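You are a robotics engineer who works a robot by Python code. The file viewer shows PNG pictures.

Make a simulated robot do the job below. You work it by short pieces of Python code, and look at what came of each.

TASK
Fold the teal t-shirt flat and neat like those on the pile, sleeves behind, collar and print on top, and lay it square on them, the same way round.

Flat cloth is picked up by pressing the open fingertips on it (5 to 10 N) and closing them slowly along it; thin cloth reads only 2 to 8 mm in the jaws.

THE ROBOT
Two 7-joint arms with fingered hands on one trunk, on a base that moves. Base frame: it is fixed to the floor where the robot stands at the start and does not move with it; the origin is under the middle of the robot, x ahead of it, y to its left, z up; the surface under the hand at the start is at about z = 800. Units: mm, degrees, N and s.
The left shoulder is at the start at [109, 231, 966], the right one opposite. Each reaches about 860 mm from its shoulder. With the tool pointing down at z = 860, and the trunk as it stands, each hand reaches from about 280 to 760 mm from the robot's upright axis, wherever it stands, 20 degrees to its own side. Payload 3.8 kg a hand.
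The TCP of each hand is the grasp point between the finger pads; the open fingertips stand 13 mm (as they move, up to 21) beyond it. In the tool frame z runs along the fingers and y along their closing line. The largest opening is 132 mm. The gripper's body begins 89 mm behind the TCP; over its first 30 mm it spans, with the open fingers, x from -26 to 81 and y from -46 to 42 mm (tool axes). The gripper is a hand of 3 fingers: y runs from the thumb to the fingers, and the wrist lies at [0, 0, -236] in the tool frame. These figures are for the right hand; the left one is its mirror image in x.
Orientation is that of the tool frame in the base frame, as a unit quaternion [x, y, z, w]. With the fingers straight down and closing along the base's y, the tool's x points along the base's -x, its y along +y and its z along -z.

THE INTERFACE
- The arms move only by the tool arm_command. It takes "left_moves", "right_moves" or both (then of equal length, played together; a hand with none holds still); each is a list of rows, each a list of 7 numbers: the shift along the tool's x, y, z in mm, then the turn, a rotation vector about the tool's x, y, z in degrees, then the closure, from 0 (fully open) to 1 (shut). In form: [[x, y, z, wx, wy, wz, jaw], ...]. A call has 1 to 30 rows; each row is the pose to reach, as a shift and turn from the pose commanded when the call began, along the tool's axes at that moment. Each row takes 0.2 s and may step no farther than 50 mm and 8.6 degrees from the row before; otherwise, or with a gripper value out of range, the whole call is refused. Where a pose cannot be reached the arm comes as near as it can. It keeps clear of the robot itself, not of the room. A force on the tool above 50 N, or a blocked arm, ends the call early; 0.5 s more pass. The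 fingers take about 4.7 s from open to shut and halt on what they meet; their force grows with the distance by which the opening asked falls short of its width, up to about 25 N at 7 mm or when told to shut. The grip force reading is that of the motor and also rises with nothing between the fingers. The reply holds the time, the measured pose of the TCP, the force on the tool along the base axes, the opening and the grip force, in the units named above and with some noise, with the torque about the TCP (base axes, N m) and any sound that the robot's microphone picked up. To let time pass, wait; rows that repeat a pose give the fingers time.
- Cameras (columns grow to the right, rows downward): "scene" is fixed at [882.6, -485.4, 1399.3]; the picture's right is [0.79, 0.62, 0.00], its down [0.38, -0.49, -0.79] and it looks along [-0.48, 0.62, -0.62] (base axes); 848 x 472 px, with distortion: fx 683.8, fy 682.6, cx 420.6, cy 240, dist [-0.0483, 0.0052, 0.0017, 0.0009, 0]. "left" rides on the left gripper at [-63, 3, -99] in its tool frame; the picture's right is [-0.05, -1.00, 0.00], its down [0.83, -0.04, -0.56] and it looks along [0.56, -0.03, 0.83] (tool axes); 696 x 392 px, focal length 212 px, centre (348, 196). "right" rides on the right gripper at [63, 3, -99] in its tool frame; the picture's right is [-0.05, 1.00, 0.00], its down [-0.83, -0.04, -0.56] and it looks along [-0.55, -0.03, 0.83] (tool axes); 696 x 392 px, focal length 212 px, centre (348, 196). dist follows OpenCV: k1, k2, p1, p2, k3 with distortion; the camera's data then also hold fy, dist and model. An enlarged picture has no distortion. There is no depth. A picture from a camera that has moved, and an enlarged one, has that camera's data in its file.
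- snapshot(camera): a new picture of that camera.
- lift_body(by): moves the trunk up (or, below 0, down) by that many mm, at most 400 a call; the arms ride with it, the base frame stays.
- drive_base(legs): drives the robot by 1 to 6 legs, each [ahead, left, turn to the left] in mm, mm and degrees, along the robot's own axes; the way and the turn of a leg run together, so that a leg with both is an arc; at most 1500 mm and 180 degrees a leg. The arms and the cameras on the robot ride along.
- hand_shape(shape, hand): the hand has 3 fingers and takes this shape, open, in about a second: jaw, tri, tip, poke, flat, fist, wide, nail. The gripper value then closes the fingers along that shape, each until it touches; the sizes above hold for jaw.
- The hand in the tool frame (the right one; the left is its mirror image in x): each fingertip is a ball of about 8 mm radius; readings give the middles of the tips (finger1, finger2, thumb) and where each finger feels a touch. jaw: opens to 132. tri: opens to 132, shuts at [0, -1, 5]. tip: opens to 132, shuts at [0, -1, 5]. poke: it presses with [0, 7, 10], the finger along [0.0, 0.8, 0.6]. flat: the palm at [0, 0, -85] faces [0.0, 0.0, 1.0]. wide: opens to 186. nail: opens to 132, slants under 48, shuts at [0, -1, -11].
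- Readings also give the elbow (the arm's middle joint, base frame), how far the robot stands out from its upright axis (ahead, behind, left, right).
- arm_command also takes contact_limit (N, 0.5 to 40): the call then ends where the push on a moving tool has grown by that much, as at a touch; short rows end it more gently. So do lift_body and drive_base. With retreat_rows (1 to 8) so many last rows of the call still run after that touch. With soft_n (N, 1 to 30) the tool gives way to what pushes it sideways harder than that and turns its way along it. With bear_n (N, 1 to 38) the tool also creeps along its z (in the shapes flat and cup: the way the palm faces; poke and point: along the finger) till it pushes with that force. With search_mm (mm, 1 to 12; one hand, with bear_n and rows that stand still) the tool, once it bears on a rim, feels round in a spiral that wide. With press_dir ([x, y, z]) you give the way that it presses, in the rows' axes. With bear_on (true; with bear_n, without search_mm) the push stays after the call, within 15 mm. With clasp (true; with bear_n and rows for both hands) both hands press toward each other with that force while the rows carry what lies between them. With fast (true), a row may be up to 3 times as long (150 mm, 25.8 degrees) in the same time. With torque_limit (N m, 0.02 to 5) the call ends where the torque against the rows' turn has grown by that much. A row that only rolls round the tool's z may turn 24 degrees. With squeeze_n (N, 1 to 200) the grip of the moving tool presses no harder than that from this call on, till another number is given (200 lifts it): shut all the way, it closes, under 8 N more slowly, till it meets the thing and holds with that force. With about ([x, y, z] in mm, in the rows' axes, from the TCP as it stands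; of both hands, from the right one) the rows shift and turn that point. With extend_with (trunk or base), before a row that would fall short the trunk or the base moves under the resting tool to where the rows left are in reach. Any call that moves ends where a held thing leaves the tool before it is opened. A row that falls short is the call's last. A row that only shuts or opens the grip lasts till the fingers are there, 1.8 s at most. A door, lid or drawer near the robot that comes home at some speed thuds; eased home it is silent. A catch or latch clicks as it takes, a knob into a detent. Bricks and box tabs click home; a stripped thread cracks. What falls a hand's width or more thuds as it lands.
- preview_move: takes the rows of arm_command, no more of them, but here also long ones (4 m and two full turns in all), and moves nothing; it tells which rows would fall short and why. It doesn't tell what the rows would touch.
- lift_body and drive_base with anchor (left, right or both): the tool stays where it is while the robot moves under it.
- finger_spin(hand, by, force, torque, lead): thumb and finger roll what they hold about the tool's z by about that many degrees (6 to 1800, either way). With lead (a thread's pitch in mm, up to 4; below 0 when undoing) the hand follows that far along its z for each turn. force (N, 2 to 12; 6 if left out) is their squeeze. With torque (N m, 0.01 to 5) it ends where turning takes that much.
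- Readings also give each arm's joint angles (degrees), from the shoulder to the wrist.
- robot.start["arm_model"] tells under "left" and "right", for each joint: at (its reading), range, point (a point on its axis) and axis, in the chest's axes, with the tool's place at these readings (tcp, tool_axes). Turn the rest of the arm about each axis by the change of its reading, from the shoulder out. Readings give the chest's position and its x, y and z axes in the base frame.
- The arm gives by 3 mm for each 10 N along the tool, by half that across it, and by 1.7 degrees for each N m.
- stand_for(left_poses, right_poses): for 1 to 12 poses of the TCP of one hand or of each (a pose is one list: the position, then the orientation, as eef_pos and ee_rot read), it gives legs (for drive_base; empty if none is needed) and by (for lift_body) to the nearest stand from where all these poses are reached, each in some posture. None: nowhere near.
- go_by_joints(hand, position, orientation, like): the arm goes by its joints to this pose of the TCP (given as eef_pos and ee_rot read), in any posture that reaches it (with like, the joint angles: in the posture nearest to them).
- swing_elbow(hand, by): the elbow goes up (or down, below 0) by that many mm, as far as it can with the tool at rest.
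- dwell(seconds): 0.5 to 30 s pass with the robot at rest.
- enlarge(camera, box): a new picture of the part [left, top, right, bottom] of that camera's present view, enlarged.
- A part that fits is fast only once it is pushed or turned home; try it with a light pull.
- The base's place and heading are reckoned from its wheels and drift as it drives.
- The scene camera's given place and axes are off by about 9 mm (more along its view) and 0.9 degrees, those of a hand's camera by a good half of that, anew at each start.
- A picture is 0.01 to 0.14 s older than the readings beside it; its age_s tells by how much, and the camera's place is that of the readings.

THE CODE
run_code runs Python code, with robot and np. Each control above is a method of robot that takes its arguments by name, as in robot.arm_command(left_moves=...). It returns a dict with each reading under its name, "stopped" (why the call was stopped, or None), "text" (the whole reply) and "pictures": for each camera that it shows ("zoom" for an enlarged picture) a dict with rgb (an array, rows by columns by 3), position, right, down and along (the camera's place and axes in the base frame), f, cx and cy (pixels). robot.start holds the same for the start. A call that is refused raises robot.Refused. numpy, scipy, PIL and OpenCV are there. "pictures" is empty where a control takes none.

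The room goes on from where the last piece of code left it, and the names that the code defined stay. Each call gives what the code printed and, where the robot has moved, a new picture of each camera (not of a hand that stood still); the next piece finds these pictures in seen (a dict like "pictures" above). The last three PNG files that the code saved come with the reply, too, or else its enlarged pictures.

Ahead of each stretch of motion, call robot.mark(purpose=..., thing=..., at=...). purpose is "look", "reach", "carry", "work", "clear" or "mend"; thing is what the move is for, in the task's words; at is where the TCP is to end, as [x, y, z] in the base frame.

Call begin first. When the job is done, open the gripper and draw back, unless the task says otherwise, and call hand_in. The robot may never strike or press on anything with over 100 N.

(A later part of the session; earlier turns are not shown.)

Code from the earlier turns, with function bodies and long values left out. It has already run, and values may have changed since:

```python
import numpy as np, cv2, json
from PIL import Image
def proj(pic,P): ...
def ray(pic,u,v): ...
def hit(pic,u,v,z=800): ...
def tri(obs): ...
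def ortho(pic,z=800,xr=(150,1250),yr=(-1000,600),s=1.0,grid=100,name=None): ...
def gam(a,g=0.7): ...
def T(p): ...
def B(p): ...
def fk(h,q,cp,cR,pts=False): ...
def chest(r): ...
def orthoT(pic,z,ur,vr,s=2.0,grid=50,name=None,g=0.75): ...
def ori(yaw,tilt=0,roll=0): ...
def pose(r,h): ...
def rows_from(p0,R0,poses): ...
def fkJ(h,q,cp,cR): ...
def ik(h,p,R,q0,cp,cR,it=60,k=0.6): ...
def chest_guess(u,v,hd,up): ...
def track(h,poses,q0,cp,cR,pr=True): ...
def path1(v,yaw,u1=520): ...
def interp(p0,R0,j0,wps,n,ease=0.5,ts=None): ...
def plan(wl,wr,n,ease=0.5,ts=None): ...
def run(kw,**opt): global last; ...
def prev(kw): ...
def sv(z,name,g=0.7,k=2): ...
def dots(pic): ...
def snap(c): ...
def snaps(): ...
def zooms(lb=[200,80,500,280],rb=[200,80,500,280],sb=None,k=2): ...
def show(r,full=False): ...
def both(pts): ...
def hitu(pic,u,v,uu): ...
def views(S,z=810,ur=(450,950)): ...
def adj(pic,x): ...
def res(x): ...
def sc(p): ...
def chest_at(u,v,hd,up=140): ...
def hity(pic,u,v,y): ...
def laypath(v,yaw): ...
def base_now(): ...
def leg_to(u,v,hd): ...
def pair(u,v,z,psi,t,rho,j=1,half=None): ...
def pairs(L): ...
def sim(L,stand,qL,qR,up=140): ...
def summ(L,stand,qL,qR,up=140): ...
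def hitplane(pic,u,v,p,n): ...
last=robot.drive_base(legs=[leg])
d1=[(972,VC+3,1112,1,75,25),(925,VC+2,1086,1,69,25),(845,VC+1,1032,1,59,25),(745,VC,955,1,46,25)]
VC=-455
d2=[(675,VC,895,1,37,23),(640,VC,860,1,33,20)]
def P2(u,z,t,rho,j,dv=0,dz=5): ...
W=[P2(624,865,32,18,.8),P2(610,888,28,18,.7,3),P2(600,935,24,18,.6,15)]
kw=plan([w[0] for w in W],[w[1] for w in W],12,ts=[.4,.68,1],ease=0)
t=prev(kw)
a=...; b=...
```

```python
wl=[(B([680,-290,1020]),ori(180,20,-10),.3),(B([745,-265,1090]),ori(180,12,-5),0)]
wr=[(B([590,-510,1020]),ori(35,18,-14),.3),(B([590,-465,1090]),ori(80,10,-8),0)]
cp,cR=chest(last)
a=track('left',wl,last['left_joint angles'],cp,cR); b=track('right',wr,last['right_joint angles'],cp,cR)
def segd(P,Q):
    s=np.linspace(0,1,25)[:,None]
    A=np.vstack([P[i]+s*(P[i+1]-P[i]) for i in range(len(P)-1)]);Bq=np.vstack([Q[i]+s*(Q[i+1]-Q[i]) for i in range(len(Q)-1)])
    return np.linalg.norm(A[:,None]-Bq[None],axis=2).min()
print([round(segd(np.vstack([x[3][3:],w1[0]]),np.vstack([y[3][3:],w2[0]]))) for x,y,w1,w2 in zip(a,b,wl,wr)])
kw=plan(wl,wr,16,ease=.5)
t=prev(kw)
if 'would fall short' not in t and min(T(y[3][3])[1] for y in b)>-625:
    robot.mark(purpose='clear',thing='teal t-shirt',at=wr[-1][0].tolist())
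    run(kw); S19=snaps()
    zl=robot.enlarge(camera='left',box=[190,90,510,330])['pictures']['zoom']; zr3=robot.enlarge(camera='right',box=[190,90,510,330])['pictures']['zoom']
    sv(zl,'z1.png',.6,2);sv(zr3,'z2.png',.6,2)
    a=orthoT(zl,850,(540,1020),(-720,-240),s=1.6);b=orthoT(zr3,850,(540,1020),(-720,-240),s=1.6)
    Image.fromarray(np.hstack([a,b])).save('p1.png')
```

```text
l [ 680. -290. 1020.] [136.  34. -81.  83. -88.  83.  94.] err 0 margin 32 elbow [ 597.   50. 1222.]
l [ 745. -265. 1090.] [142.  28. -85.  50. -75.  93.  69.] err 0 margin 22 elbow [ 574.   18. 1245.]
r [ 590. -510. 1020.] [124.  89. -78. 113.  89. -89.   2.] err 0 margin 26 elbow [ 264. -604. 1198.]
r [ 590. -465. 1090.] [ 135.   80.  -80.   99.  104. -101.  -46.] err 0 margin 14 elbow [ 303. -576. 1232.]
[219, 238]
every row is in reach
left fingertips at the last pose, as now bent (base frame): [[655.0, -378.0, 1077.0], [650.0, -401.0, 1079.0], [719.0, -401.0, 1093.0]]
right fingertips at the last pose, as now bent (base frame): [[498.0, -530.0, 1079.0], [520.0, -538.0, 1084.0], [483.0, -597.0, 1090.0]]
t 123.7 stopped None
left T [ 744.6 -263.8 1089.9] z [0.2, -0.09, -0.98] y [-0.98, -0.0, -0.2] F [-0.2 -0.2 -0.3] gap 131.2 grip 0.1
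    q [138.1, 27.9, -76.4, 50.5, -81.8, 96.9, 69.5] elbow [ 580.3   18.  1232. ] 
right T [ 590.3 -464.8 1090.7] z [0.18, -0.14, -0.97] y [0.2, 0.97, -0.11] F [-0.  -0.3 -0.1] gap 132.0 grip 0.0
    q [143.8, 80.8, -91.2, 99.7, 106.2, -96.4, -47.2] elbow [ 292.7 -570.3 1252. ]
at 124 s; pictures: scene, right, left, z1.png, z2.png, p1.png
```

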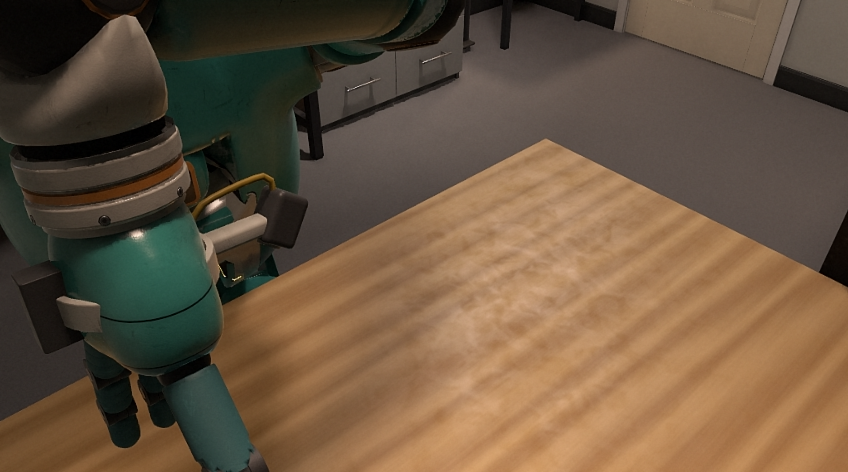

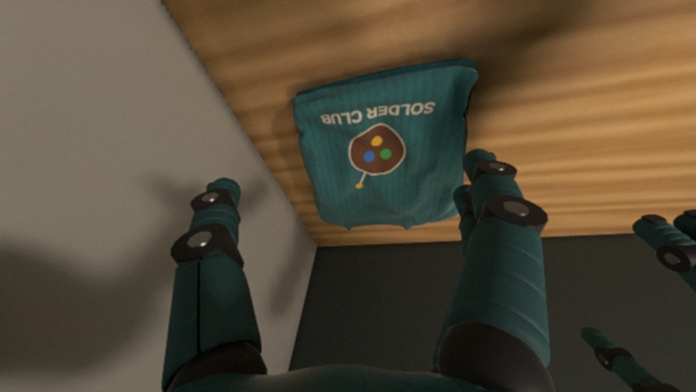

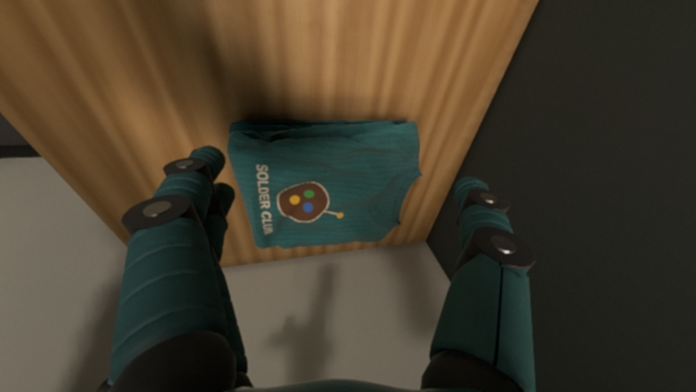

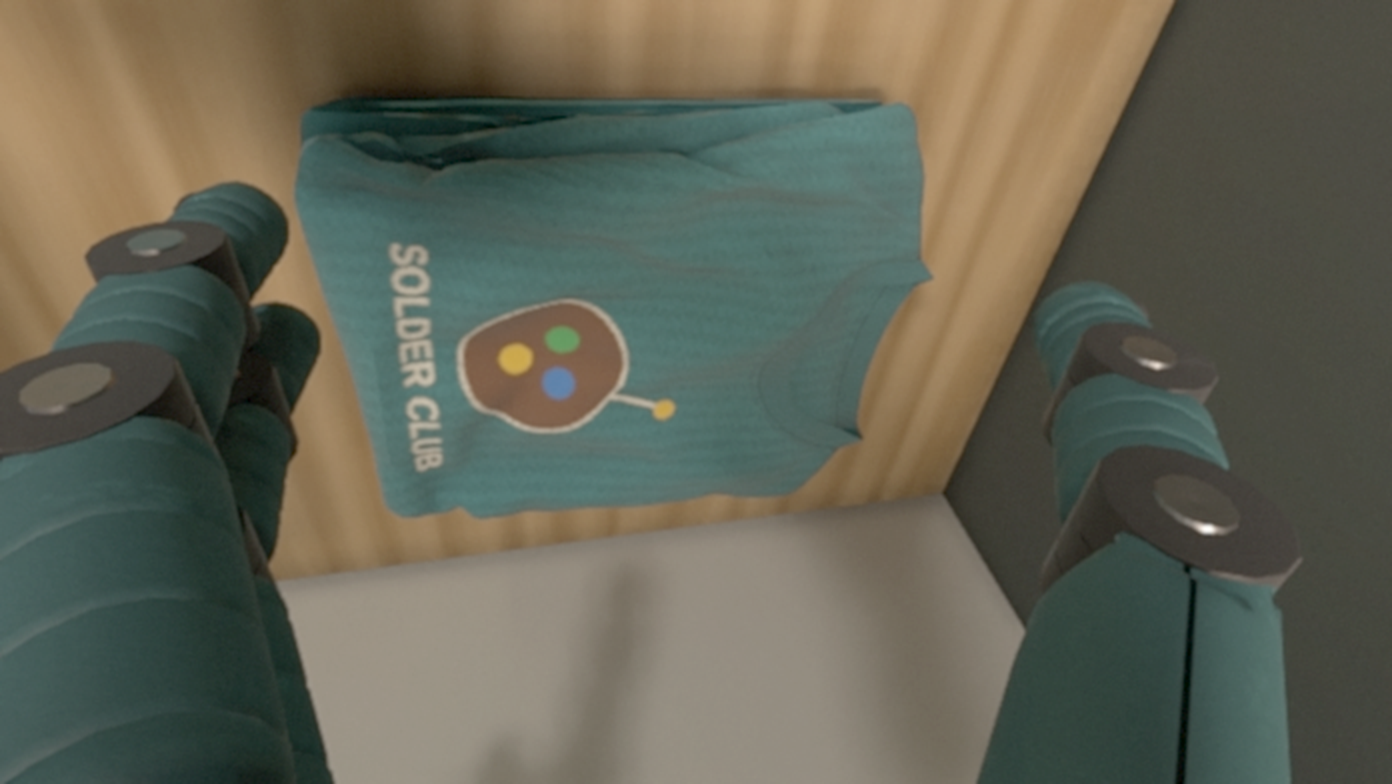

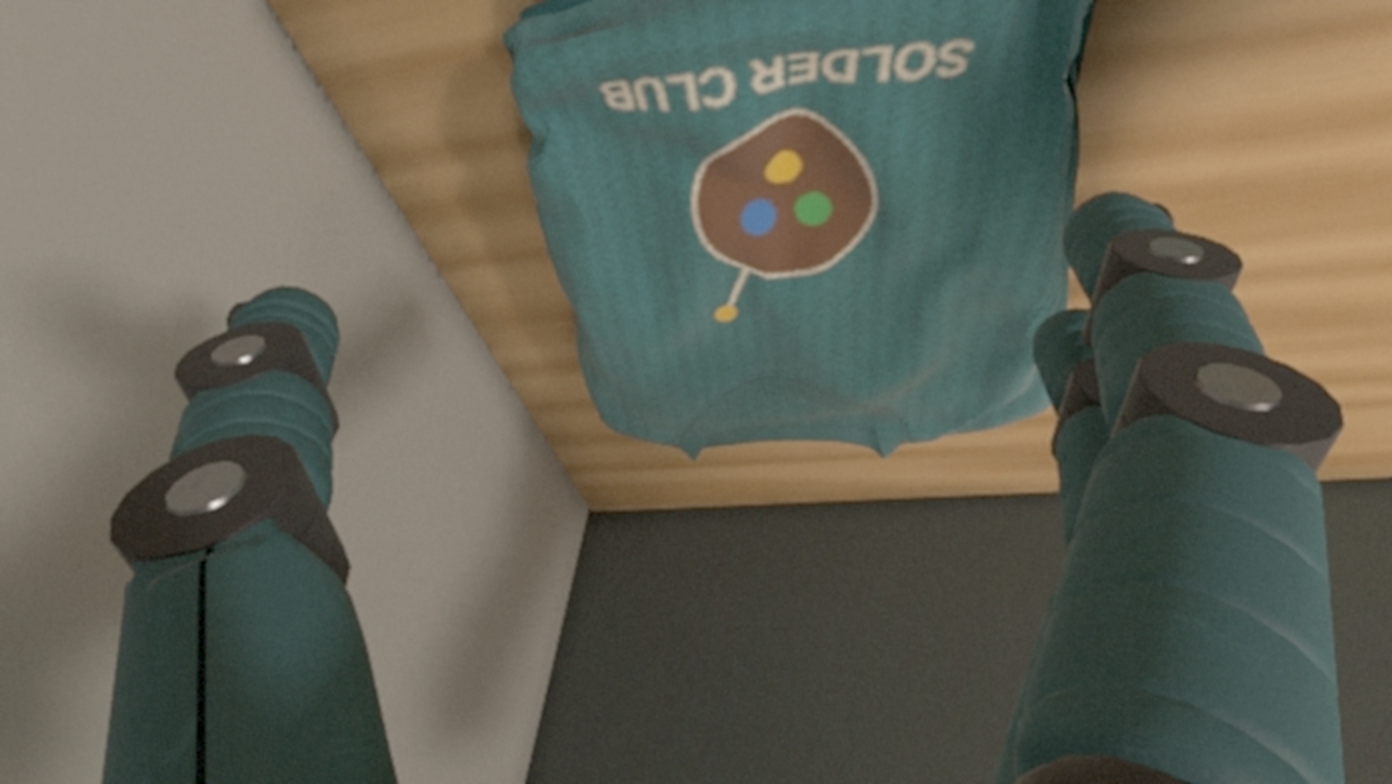

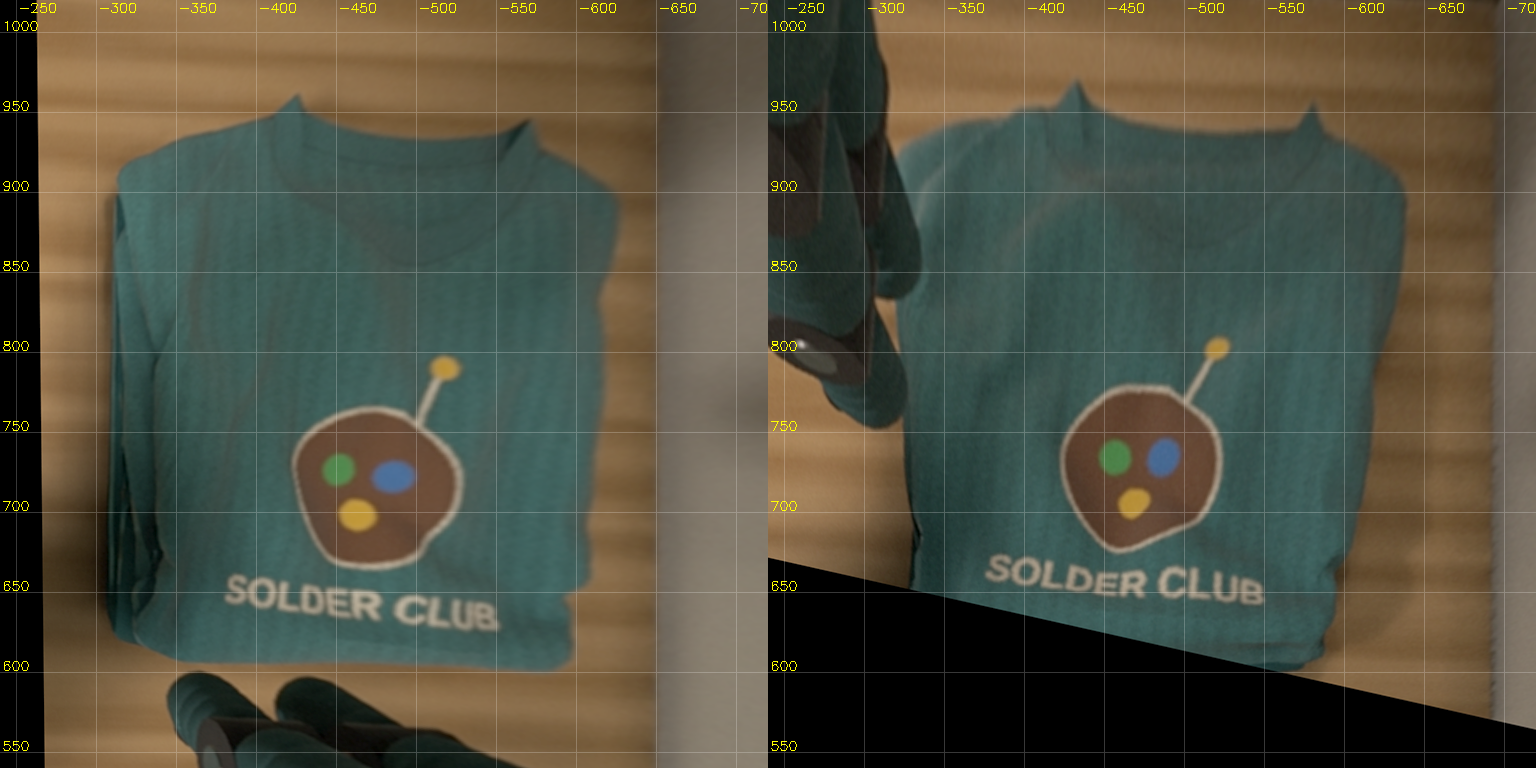

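```python
pts=dict(yellow=((515,358),(784,166)),green=((562,340),(813,208)),blue=((558,383),(758,217)),ant=((664,409),(726,313)),tipL=((931,277),(885,457)),tipR=((862,437),(694,460)),S=((408,252),(955,57)),B=((428,460),(617,95)),R=((418,378),(770,73)),neck=((758,380),(780,378)),notch=((462,507),(540,140)),shR=((790,492),(605,425)),circbot=((460,360),(797,110)))
for n,(a,b) in pts.items():
    X,e=tri([(zl,a[0]/2,a[1]/2),(zr3,b[0]/2,b[1]/2)]);print(n,T(X),e)
sv(robot.enlarge(camera='left',box=[320,105,440,185])['pictures']['zoom'],'z1.png',.55,2)
sv(robot.enlarge(camera='left',box=[220,105,340,185])['pictures']['zoom'],'z3.png',.55,2)
sv(robot.enlarge(camera='right',box=[280,45,490,245])['pictures']['zoom'],'z2.png',.55,2)
```

```text
yellow [ 700.9 -465.1  852. ] [array([2.3, 2.1]), array([ 1.8, -3.3])]
green [ 729.2 -453.9  852.3] [array([2.1, 2.1]), array([ 1.6, -3. ])]
blue [ 724.9 -482.9  858.4] [array([2.3, 2.3]), array([ 1.7, -3.3])]
ant [ 792.  -515.6  857.2] [array([1.9, 2.2]), array([ 1.3, -2.8])]
tipL [ 964.7 -429.6  849.5] [array([2. , 2.3]), array([ 1. , -2.3])]
tipR [ 951.1 -577.1  848.6] [array([1.9, 2.5]), array([ 1. , -2.7])]
S [ 657.  -382.8  861.1] [array([3.2, 2.4]), array([ 2.8, -4. ])]
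B [ 640.9 -534.4  862.9] [array([2.8, 2.5]), array([ 2.1, -4.7])]
R [ 646.7 -463.2  863.6] [array([2. , 1.6]), array([ 1.6, -3. ])]
neck [ 852.3 -492.3  861.7] [array([1.4, 1.7]), array([ 0.8, -1.9])]
notch [ 654.4 -579.7  866. ] [array([2. , 2.2]), array([ 1.6, -3.7])]
shR [ 902.5 -637.1  845.4] [array([1.6, 2.2]), array([ 1. , -2.5])]
circbot [ 669.8 -454.9  859.6] [array([1.2, 1. ]), array([ 0.9, -1.7])]
at 124 s; pictures: z1.png, z3.png, z2.png
```

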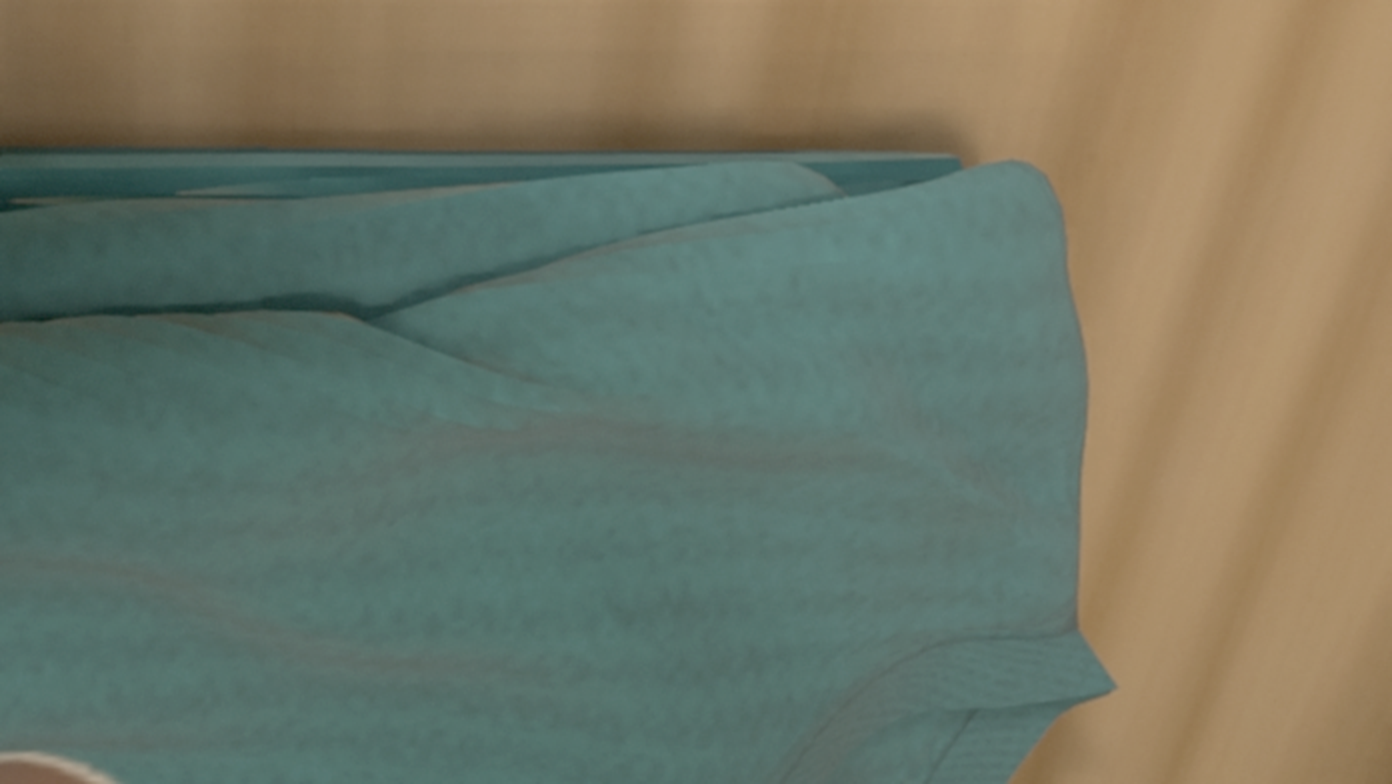

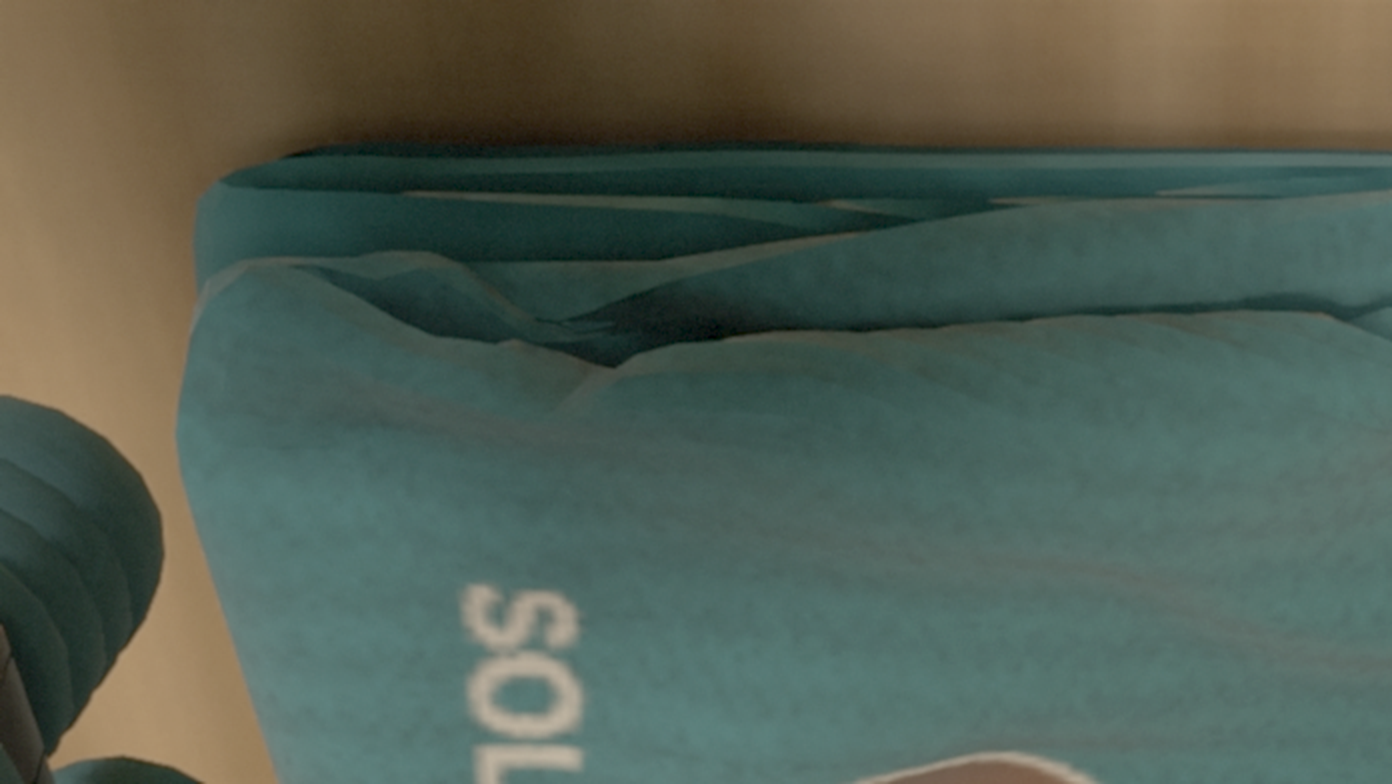

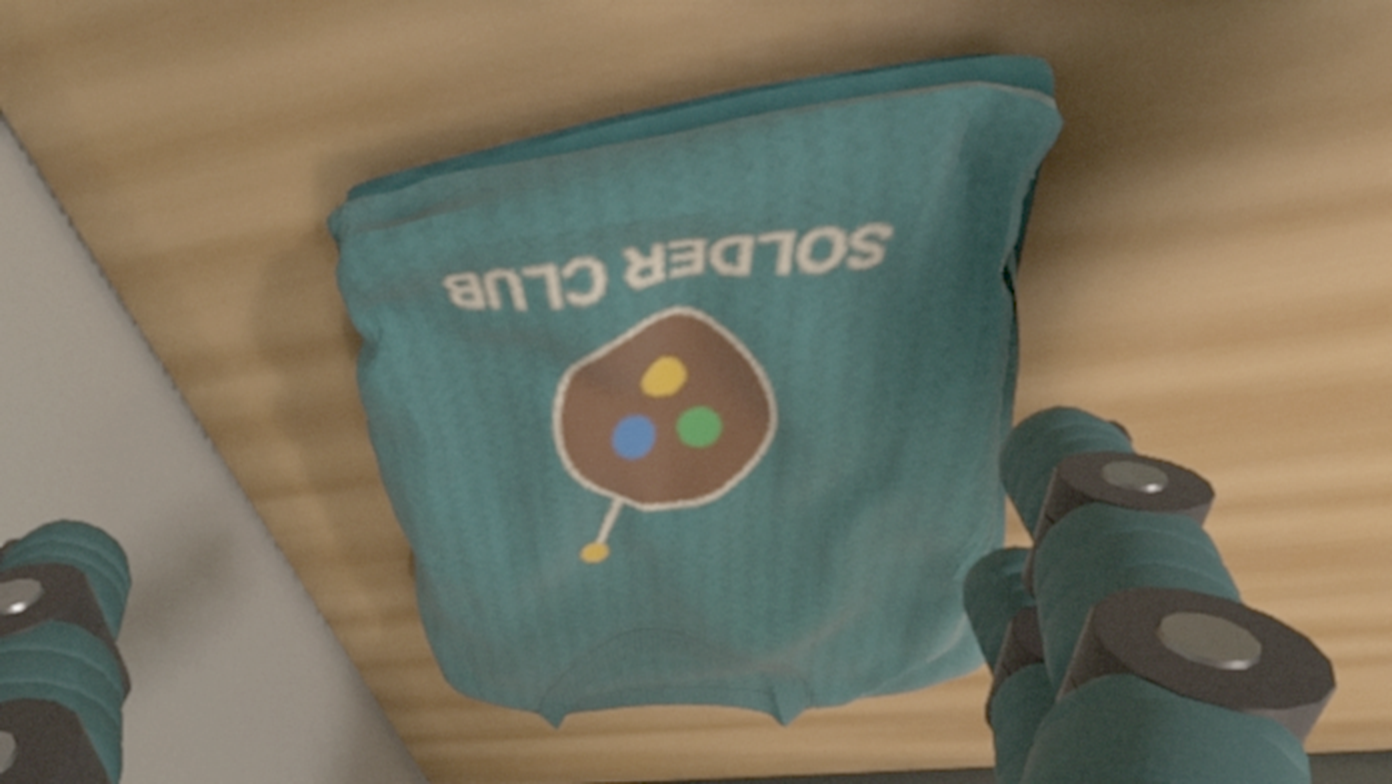

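```python
stand=(178,-110,22); cp,cR=chest_at(*stand)
track('right',[(B([760,-170,1090]),ori(118,10)),(B([860,-300,980]),ori(100,5)),(B([917,-362,900]),ori(90)),(B([917,-362,855]),ori(90)),(B([905,-385,925]),ori(90)),(B([910,-333,865]),ori(90,0,-20)),(B([890,-640,860]),ori(90,25,-10))],last['right_joint angles'],cp,cR)
track('left',[(B([755,84,1090]),ori(218,12)),(B([740,-60,1000]),ori(205,20,-20))],last['left_joint angles'],cp,cR)
leg=leg_to(*stand); print(leg)
robot.mark(purpose='reach',thing='teal t-shirt',at=B([917,-362,857]).tolist())
last=robot.drive_base(legs=[leg]); show(last); print(base_now(),last['stands out'])
```

```text
r [ 760. -170. 1090.] [ 137.   80.  -81.   97.  106. -102.  -49.] err 0 margin 13 elbow [ 605. -431. 1231.]
r [ 860. -300.  980.] [117.  88. -81.  81. 101. -93. -58.] err 0 margin 22 elbow [ 601. -476. 1175.]
r [ 917. -362.  900.] [105.  79. -79.  55. 100. -90. -68.] err 0 margin 25 elbow [ 630. -445. 1131.]
r [ 917. -362.  855.] [ 98.  78. -75.  56.  99. -86. -68.] err 0 margin 29 elbow [ 631. -448. 1108.]
r [ 905. -385.  925.] [106.  84. -77.  58. 100. -93. -69.] err 0 margin 22 elbow [ 617. -464. 1142.]
r [ 910. -333.  865.] [109.  70. -89.  60.  88. -93. -54.] err 0 margin 22 elbow [ 651. -397. 1124.]
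r [ 890. -640.  860.] [ 79. 110. -82.  71. 104. -45. -82.] err 0 margin 37 elbow [ 508. -566. 1161.]
l [ 755.   84. 1090.] [141.  30. -83.  52. -73.  93.  69.] err 0 margin 22 elbow [ 449.  215. 1241.]
l [ 740.  -60. 1000.] [127.  31. -74.  78. -81.  68.  76.] err 0 margin 43 elbow [ 467.  242. 1171.]
[8.355560171117801, -51.18818555501934, 38.0]
t 125.9 stopped None
left T [ 758.9   79.7 1089.9] z [0.22, 0.05, -0.97] y [-0.78, -0.6, -0.21] F [-0.4 -0.3 -0.2] gap 131.4 grip 0.1
    q [138.1, 28.0, -76.4, 50.7, -81.9, 96.8, 69.6] elbow [ 457.3  204.6 1232.2] 
right T [ 758.2 -174.  1090.6] z [0.23, -0.01, -0.97] y [-0.43, 0.9, -0.11] F [ 0.4 -0.2 -0.1] gap 132.0 grip 0.1
    q [143.9, 80.9, -91.2, 99.7, 106.2, -96.4, -47.1] elbow [ 586.7 -438.5 1252. ] 
(np.float64(177.36057877039192), np.float64(-111.34305141422885), 21.5) [700.0, 280.0, 300.0, 530.0]
at 126 s; pictures: scene, right, left
```

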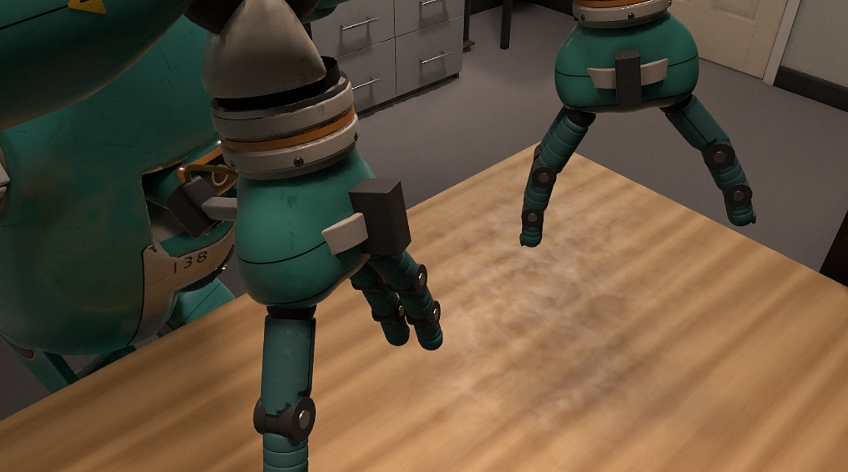

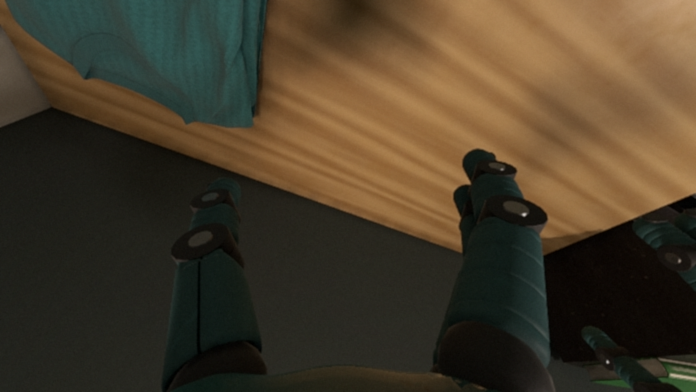

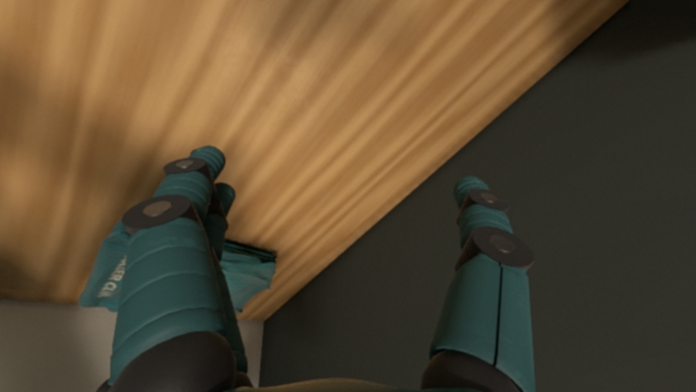

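```python
wl=[(B([775,-10,1050]),ori(198,14,-8),0),(B([790,-90,1010]),ori(180,14,-15),0)]
wr=[(B([860,-295,995]),ori(100,5),.45),(B([915,-362,900]),ori(90),.72)]
cp,cR=chest(last)
a=track('left',wl,last['left_joint angles'],cp,cR); b=track('right',wr,last['right_joint angles'],cp,cR)
print([round(segd(np.vstack([x[3][3:],w1[0]]),np.vstack([y[3][3:],w2[0]]))) for x,y,w1,w2 in zip(a,b,wl,wr)])
kw=plan(wl,wr,17,ease=.4,ts=[.58,1])
t=prev(kw)
if 'would fall short' not in t:
    run(kw); S20=snaps()
    zl=robot.enlarge(camera='left',box=[210,130,490,300])['pictures']['zoom']; sv(zl,'z1.png',.6,2)
    orthoT(S20['right'],845,(830,1000),(-480,-270),s=5,grid=10,name='p1.png')
```

```text
l [ 775.  -10. 1050.] [136.  22. -77.  49. -76.  85.  54.] err 0 margin 30 elbow [ 471.  177. 1210.]
l [ 790.  -90. 1010.] [133.  11. -75.  39. -75.  79.  35.] err 0 margin 34 elbow [ 483.  123. 1178.]
r [ 860. -295.  995.] [120.  85. -83.  78. 101. -93. -59.] err 0 margin 22 elbow [ 599. -468. 1185.]
r [ 915. -362.  900.] [105.  77. -79.  53. 100. -90. -69.] err 0 margin 25 elbow [ 627. -442. 1133.]
[296, 299]
every row is in reach
left fingertips at the last pose, as now bent (base frame): [[694.0, -210.0, 984.0], [688.0, -232.0, 990.0], [833.0, -247.0, 1024.0]]
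right fingertips at the last pose, as now bent (base frame): [[836.0, -448.0, 895.0], [859.0, -452.0, 895.0], [820.0, -596.0, 895.0]]
t 129.8 stopped None
left T [ 790.4  -90.2 1009.2] z [0.23, -0.26, -0.94] y [-0.97, -0.0, -0.24] F [ 0.2 -0.3 -0.3] gap 131.4 grip 0.1
    q [131.4, 10.2, -70.0, 38.9, -80.1, 81.1, 35.3] elbow [ 484.7  123.2 1170. ] 
right T [ 915.8 -361.7  899.6] z [-0.0, 0.0, -1.0] y [-0.0, 1.0, 0.0] F [-0.1 -0.  -0.2] gap 35.6 grip 0.0
    q [115.4, 77.1, -99.5, 52.5, 111.6, -84.0, -71.3] elbow [ 626.5 -433.1 1156.7]
at 130 s; pictures: scene, right, left, z1.png, p1.png
```

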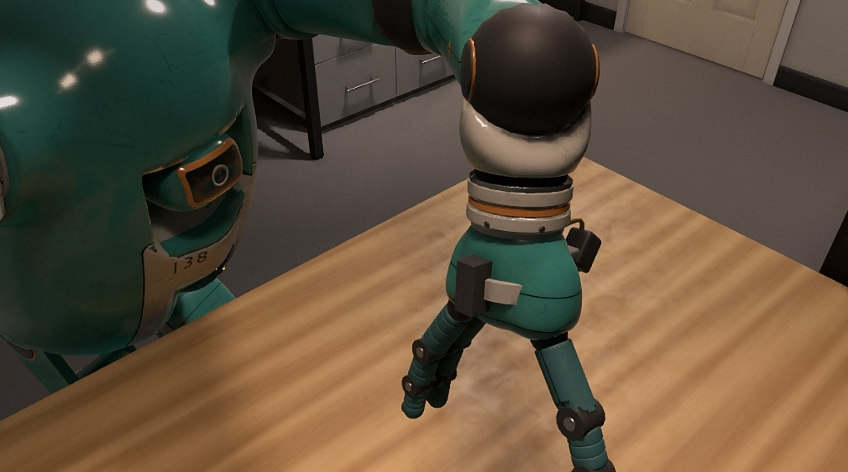

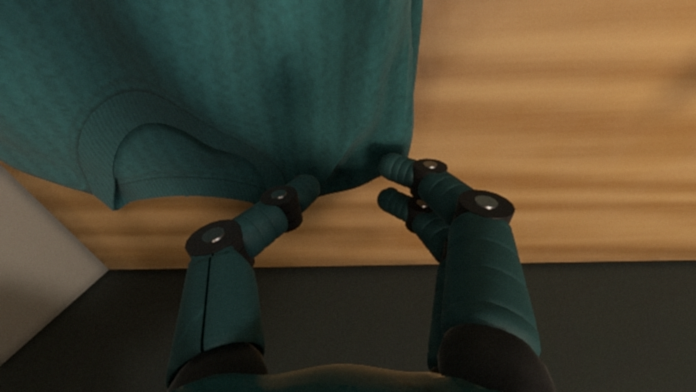

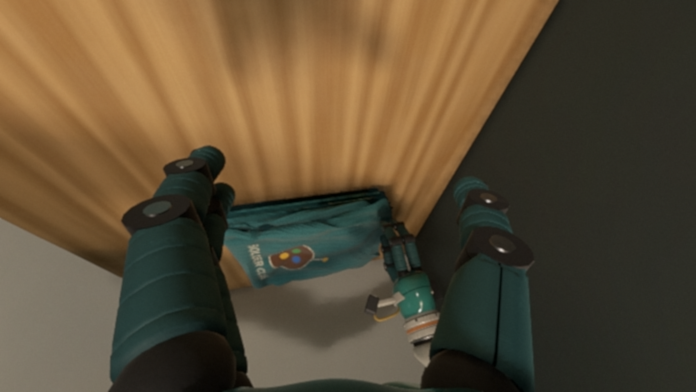

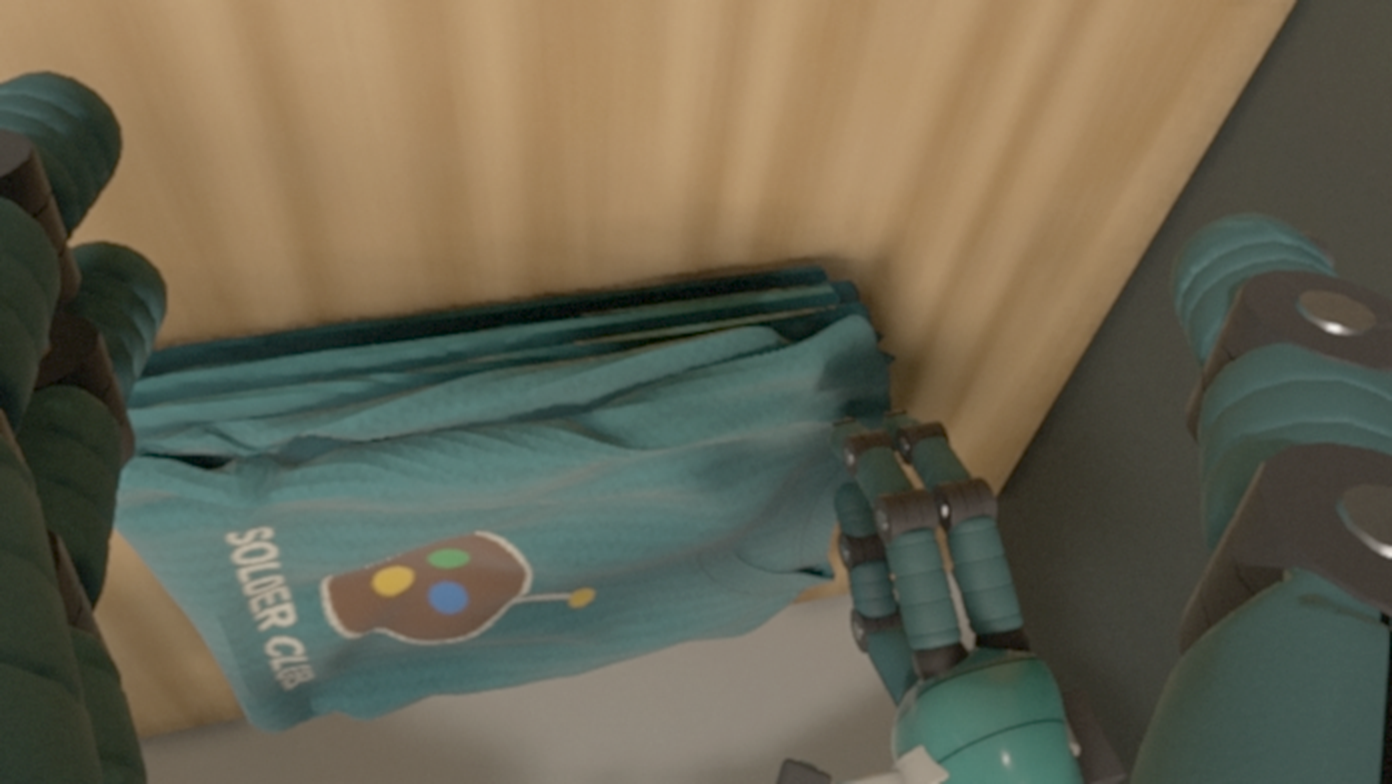

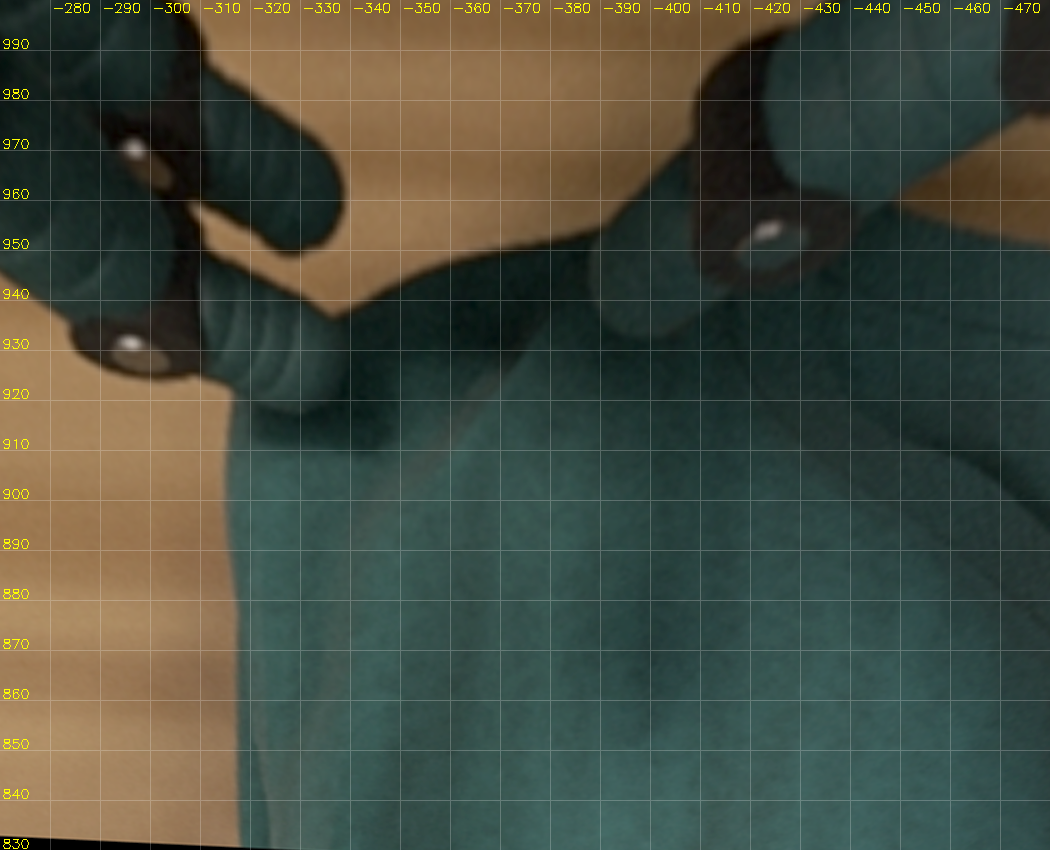

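```python
robot.mark(purpose='reach',thing='teal t-shirt',at=B([921,-368,857]).tolist())
run(plan(None,[(B([921,-368,870]),ori(90),.72)],4))
run(dict(right_moves=[[0,0,0,0,0,0,.72]]*7),bear_n=6)
if last['right_ft_force'][2]>3:
    robot.mark(purpose='work',thing='teal t-shirt',at=B([921,-368,855]).tolist())
    rows=[[0,0,0,0,0,0,float(j)] for j in np.linspace(.72,1,7)[1:]]+[[0,0,0,0,0,0,1.]]
    run(dict(right_moves=rows),bear_n=6); print(last['right_fingertips'])
zooms(lb=[290,160,450,270],rb=[150,40,500,260])
```

```text
t 130.9 stopped None
left T [ 790.3  -89.8 1009.7] z [0.23, -0.26, -0.94] y [-0.97, -0.0, -0.24] F [ 0.2  0.1 -0.4] gap 131.4 grip 0.1
    q [131.4, 10.3, -70.0, 39.0, -80.1, 81.1, 35.4] elbow [ 484.9  123.2 1170.9] 
right T [ 920.5 -367.8  870.4] z [0.0, -0.0, -1.0] y [0.0, 1.0, -0.0] F [ 0.2 -0.1  0. ] gap 36.3 grip 0.1
    q [111.6, 76.1, -98.8, 51.2, 111.5, -80.8, -71.8] elbow [ 630.2 -431.4 1143.3] 
t 132.5 stopped None
left T [ 789.7  -89.7 1009.8] z [0.23, -0.26, -0.94] y [-0.97, -0.0, -0.24] F [ 0.3  0.1 -0.4] gap 131.4 grip 0.0
    q [131.4, 10.3, -70.0, 38.9, -80.1, 81.1, 35.4] elbow [ 484.9  123.2 1170.9] 
right T [ 920.3 -367.6  859.6] z [0.0, 0.0, -1.0] y [0.0, 1.0, 0.0] F [-1.1  0.4  4.8] gap 36.5 grip 0.1
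    q [110.1, 75.8, -98.4, 51.0, 111.7, -79.7, -72.0] elbow [ 631.  -431.1 1137.9] 
t 136.4 stopped None
left T [ 789.6  -89.5 1009.8] z [0.23, -0.26, -0.94] y [-0.97, -0.0, -0.24] F [ 0.3  0.2 -0.4] gap 131.4 grip 0.0
    q [131.4, 10.3, -70.0, 38.9, -80.1, 81.1, 35.4] elbow [ 484.9  123.2 1170.9] 
right T [ 920.4 -366.9  857. ] z [0.0, 0.0, -1.0] y [0.01, 1.0, 0.0] F [-0.1  2.   6.1] gap 8.7 grip 24.9
    q [109.7, 75.6, -98.2, 51.1, 111.6, -79.4, -71.8] elbow [ 630.9 -431.3 1136.2] 
[[12.6, 9.1, 2.8], [-11.9, 8.6, 4.7], [-0.3, -7.8, 0.6]]
at 136 s; pictures: scene, right, z1.png, z2.png
```

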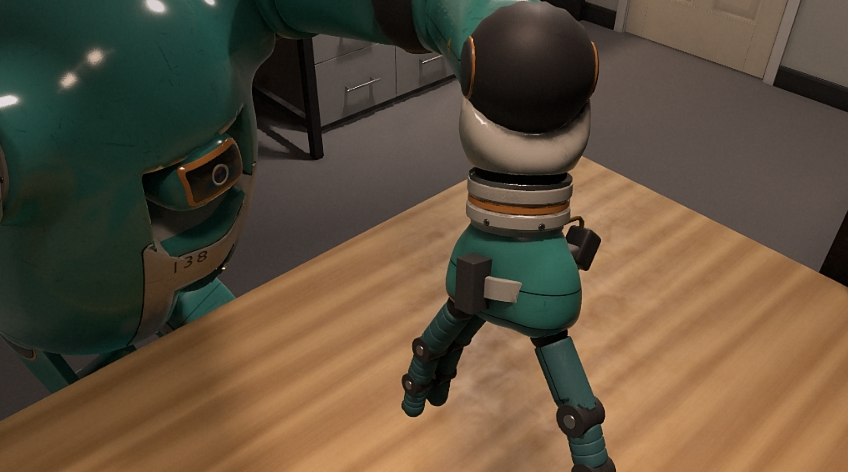

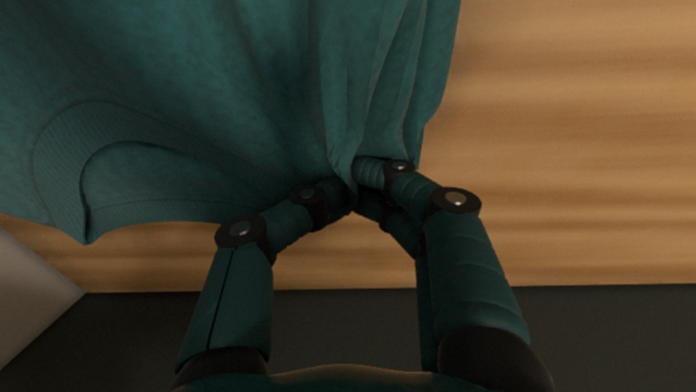

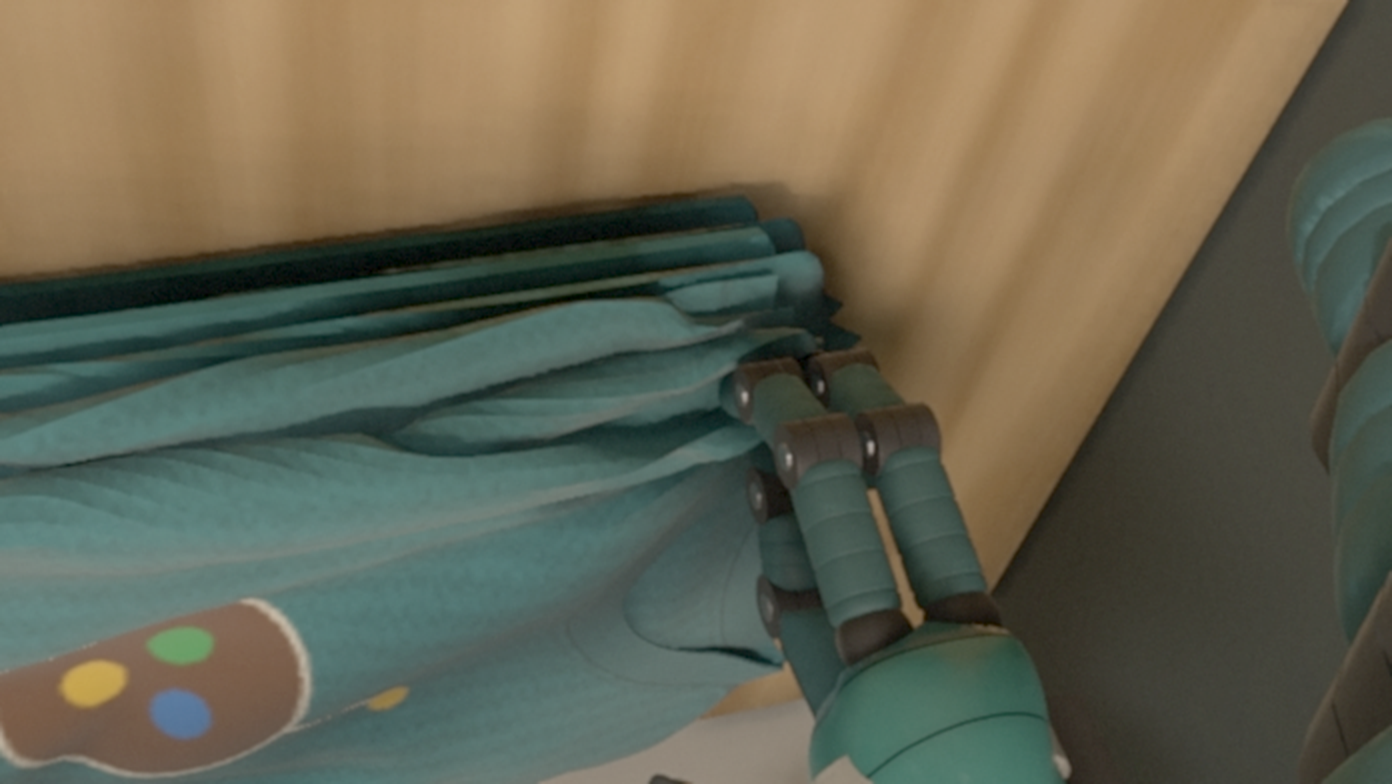

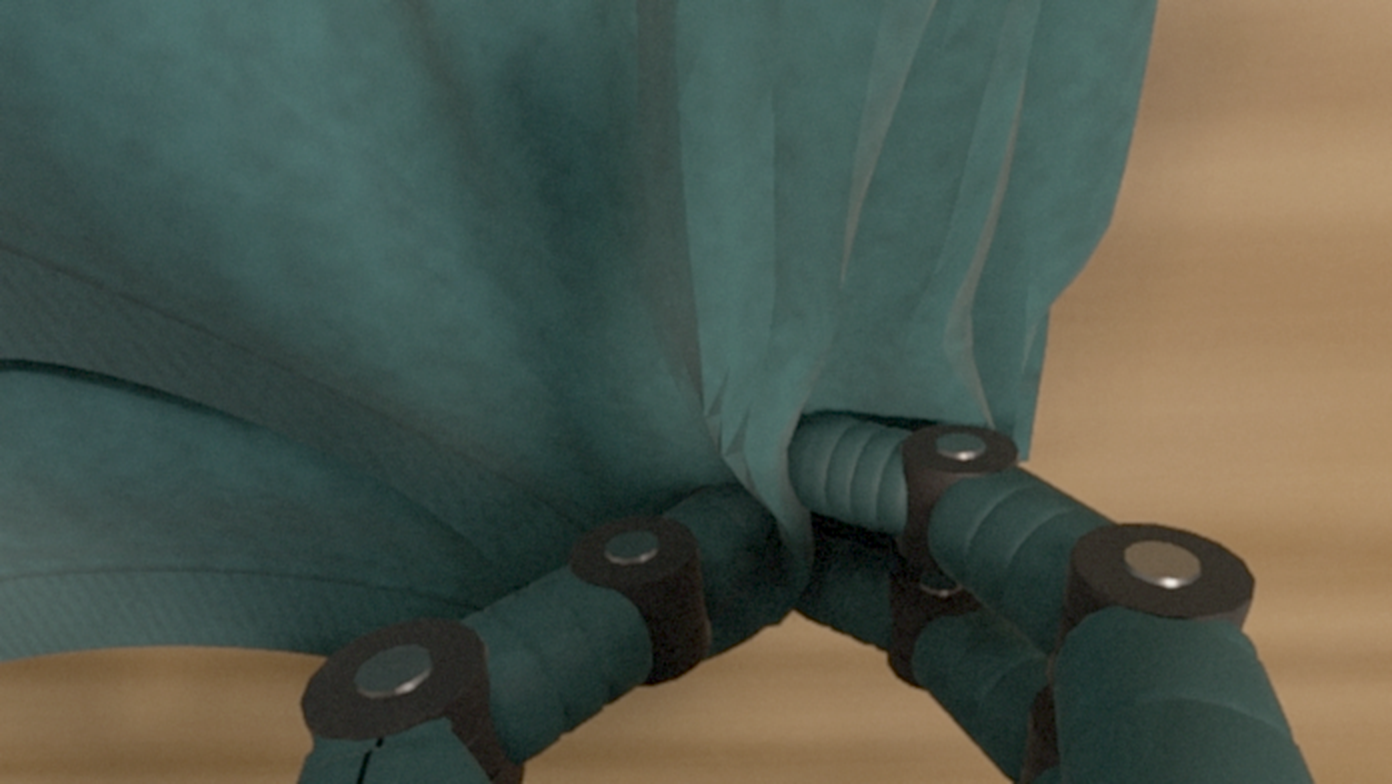

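```python
robot.mark(purpose='work',thing='teal t-shirt',at=B([910,-392,920]).tolist())
run(plan(None,[(B([917,-376,890]),ori(90),1),(B([910,-392,920]),ori(90,0,-6),1)],7))
zooms(lb=[240,160,450,290],rb=[100,20,520,270])
```

```text
t 138.3 stopped None
left T [ 790.1  -89.8 1009.6] z [0.23, -0.26, -0.94] y [-0.97, -0.0, -0.24] F [ 0.  -0.1 -0.5] gap 131.4 grip 0.0
    q [131.4, 10.3, -70.0, 38.9, -80.1, 81.1, 35.4] elbow [ 484.9  123.2 1170.9] 
right T [ 910.3 -393.1  917.1] z [-0.0, -0.1, -0.99] y [-0.0, 0.99, -0.1] F [ 0.1  0.1 -0.3] gap 8.2 grip 25.0
    q [116.6, 79.1, -98.2, 54.3, 104.5, -88.0, -70.4] elbow [ 620.7 -441.3 1163.9]
at 138 s; pictures: scene, right, z1.png, z2.png
```

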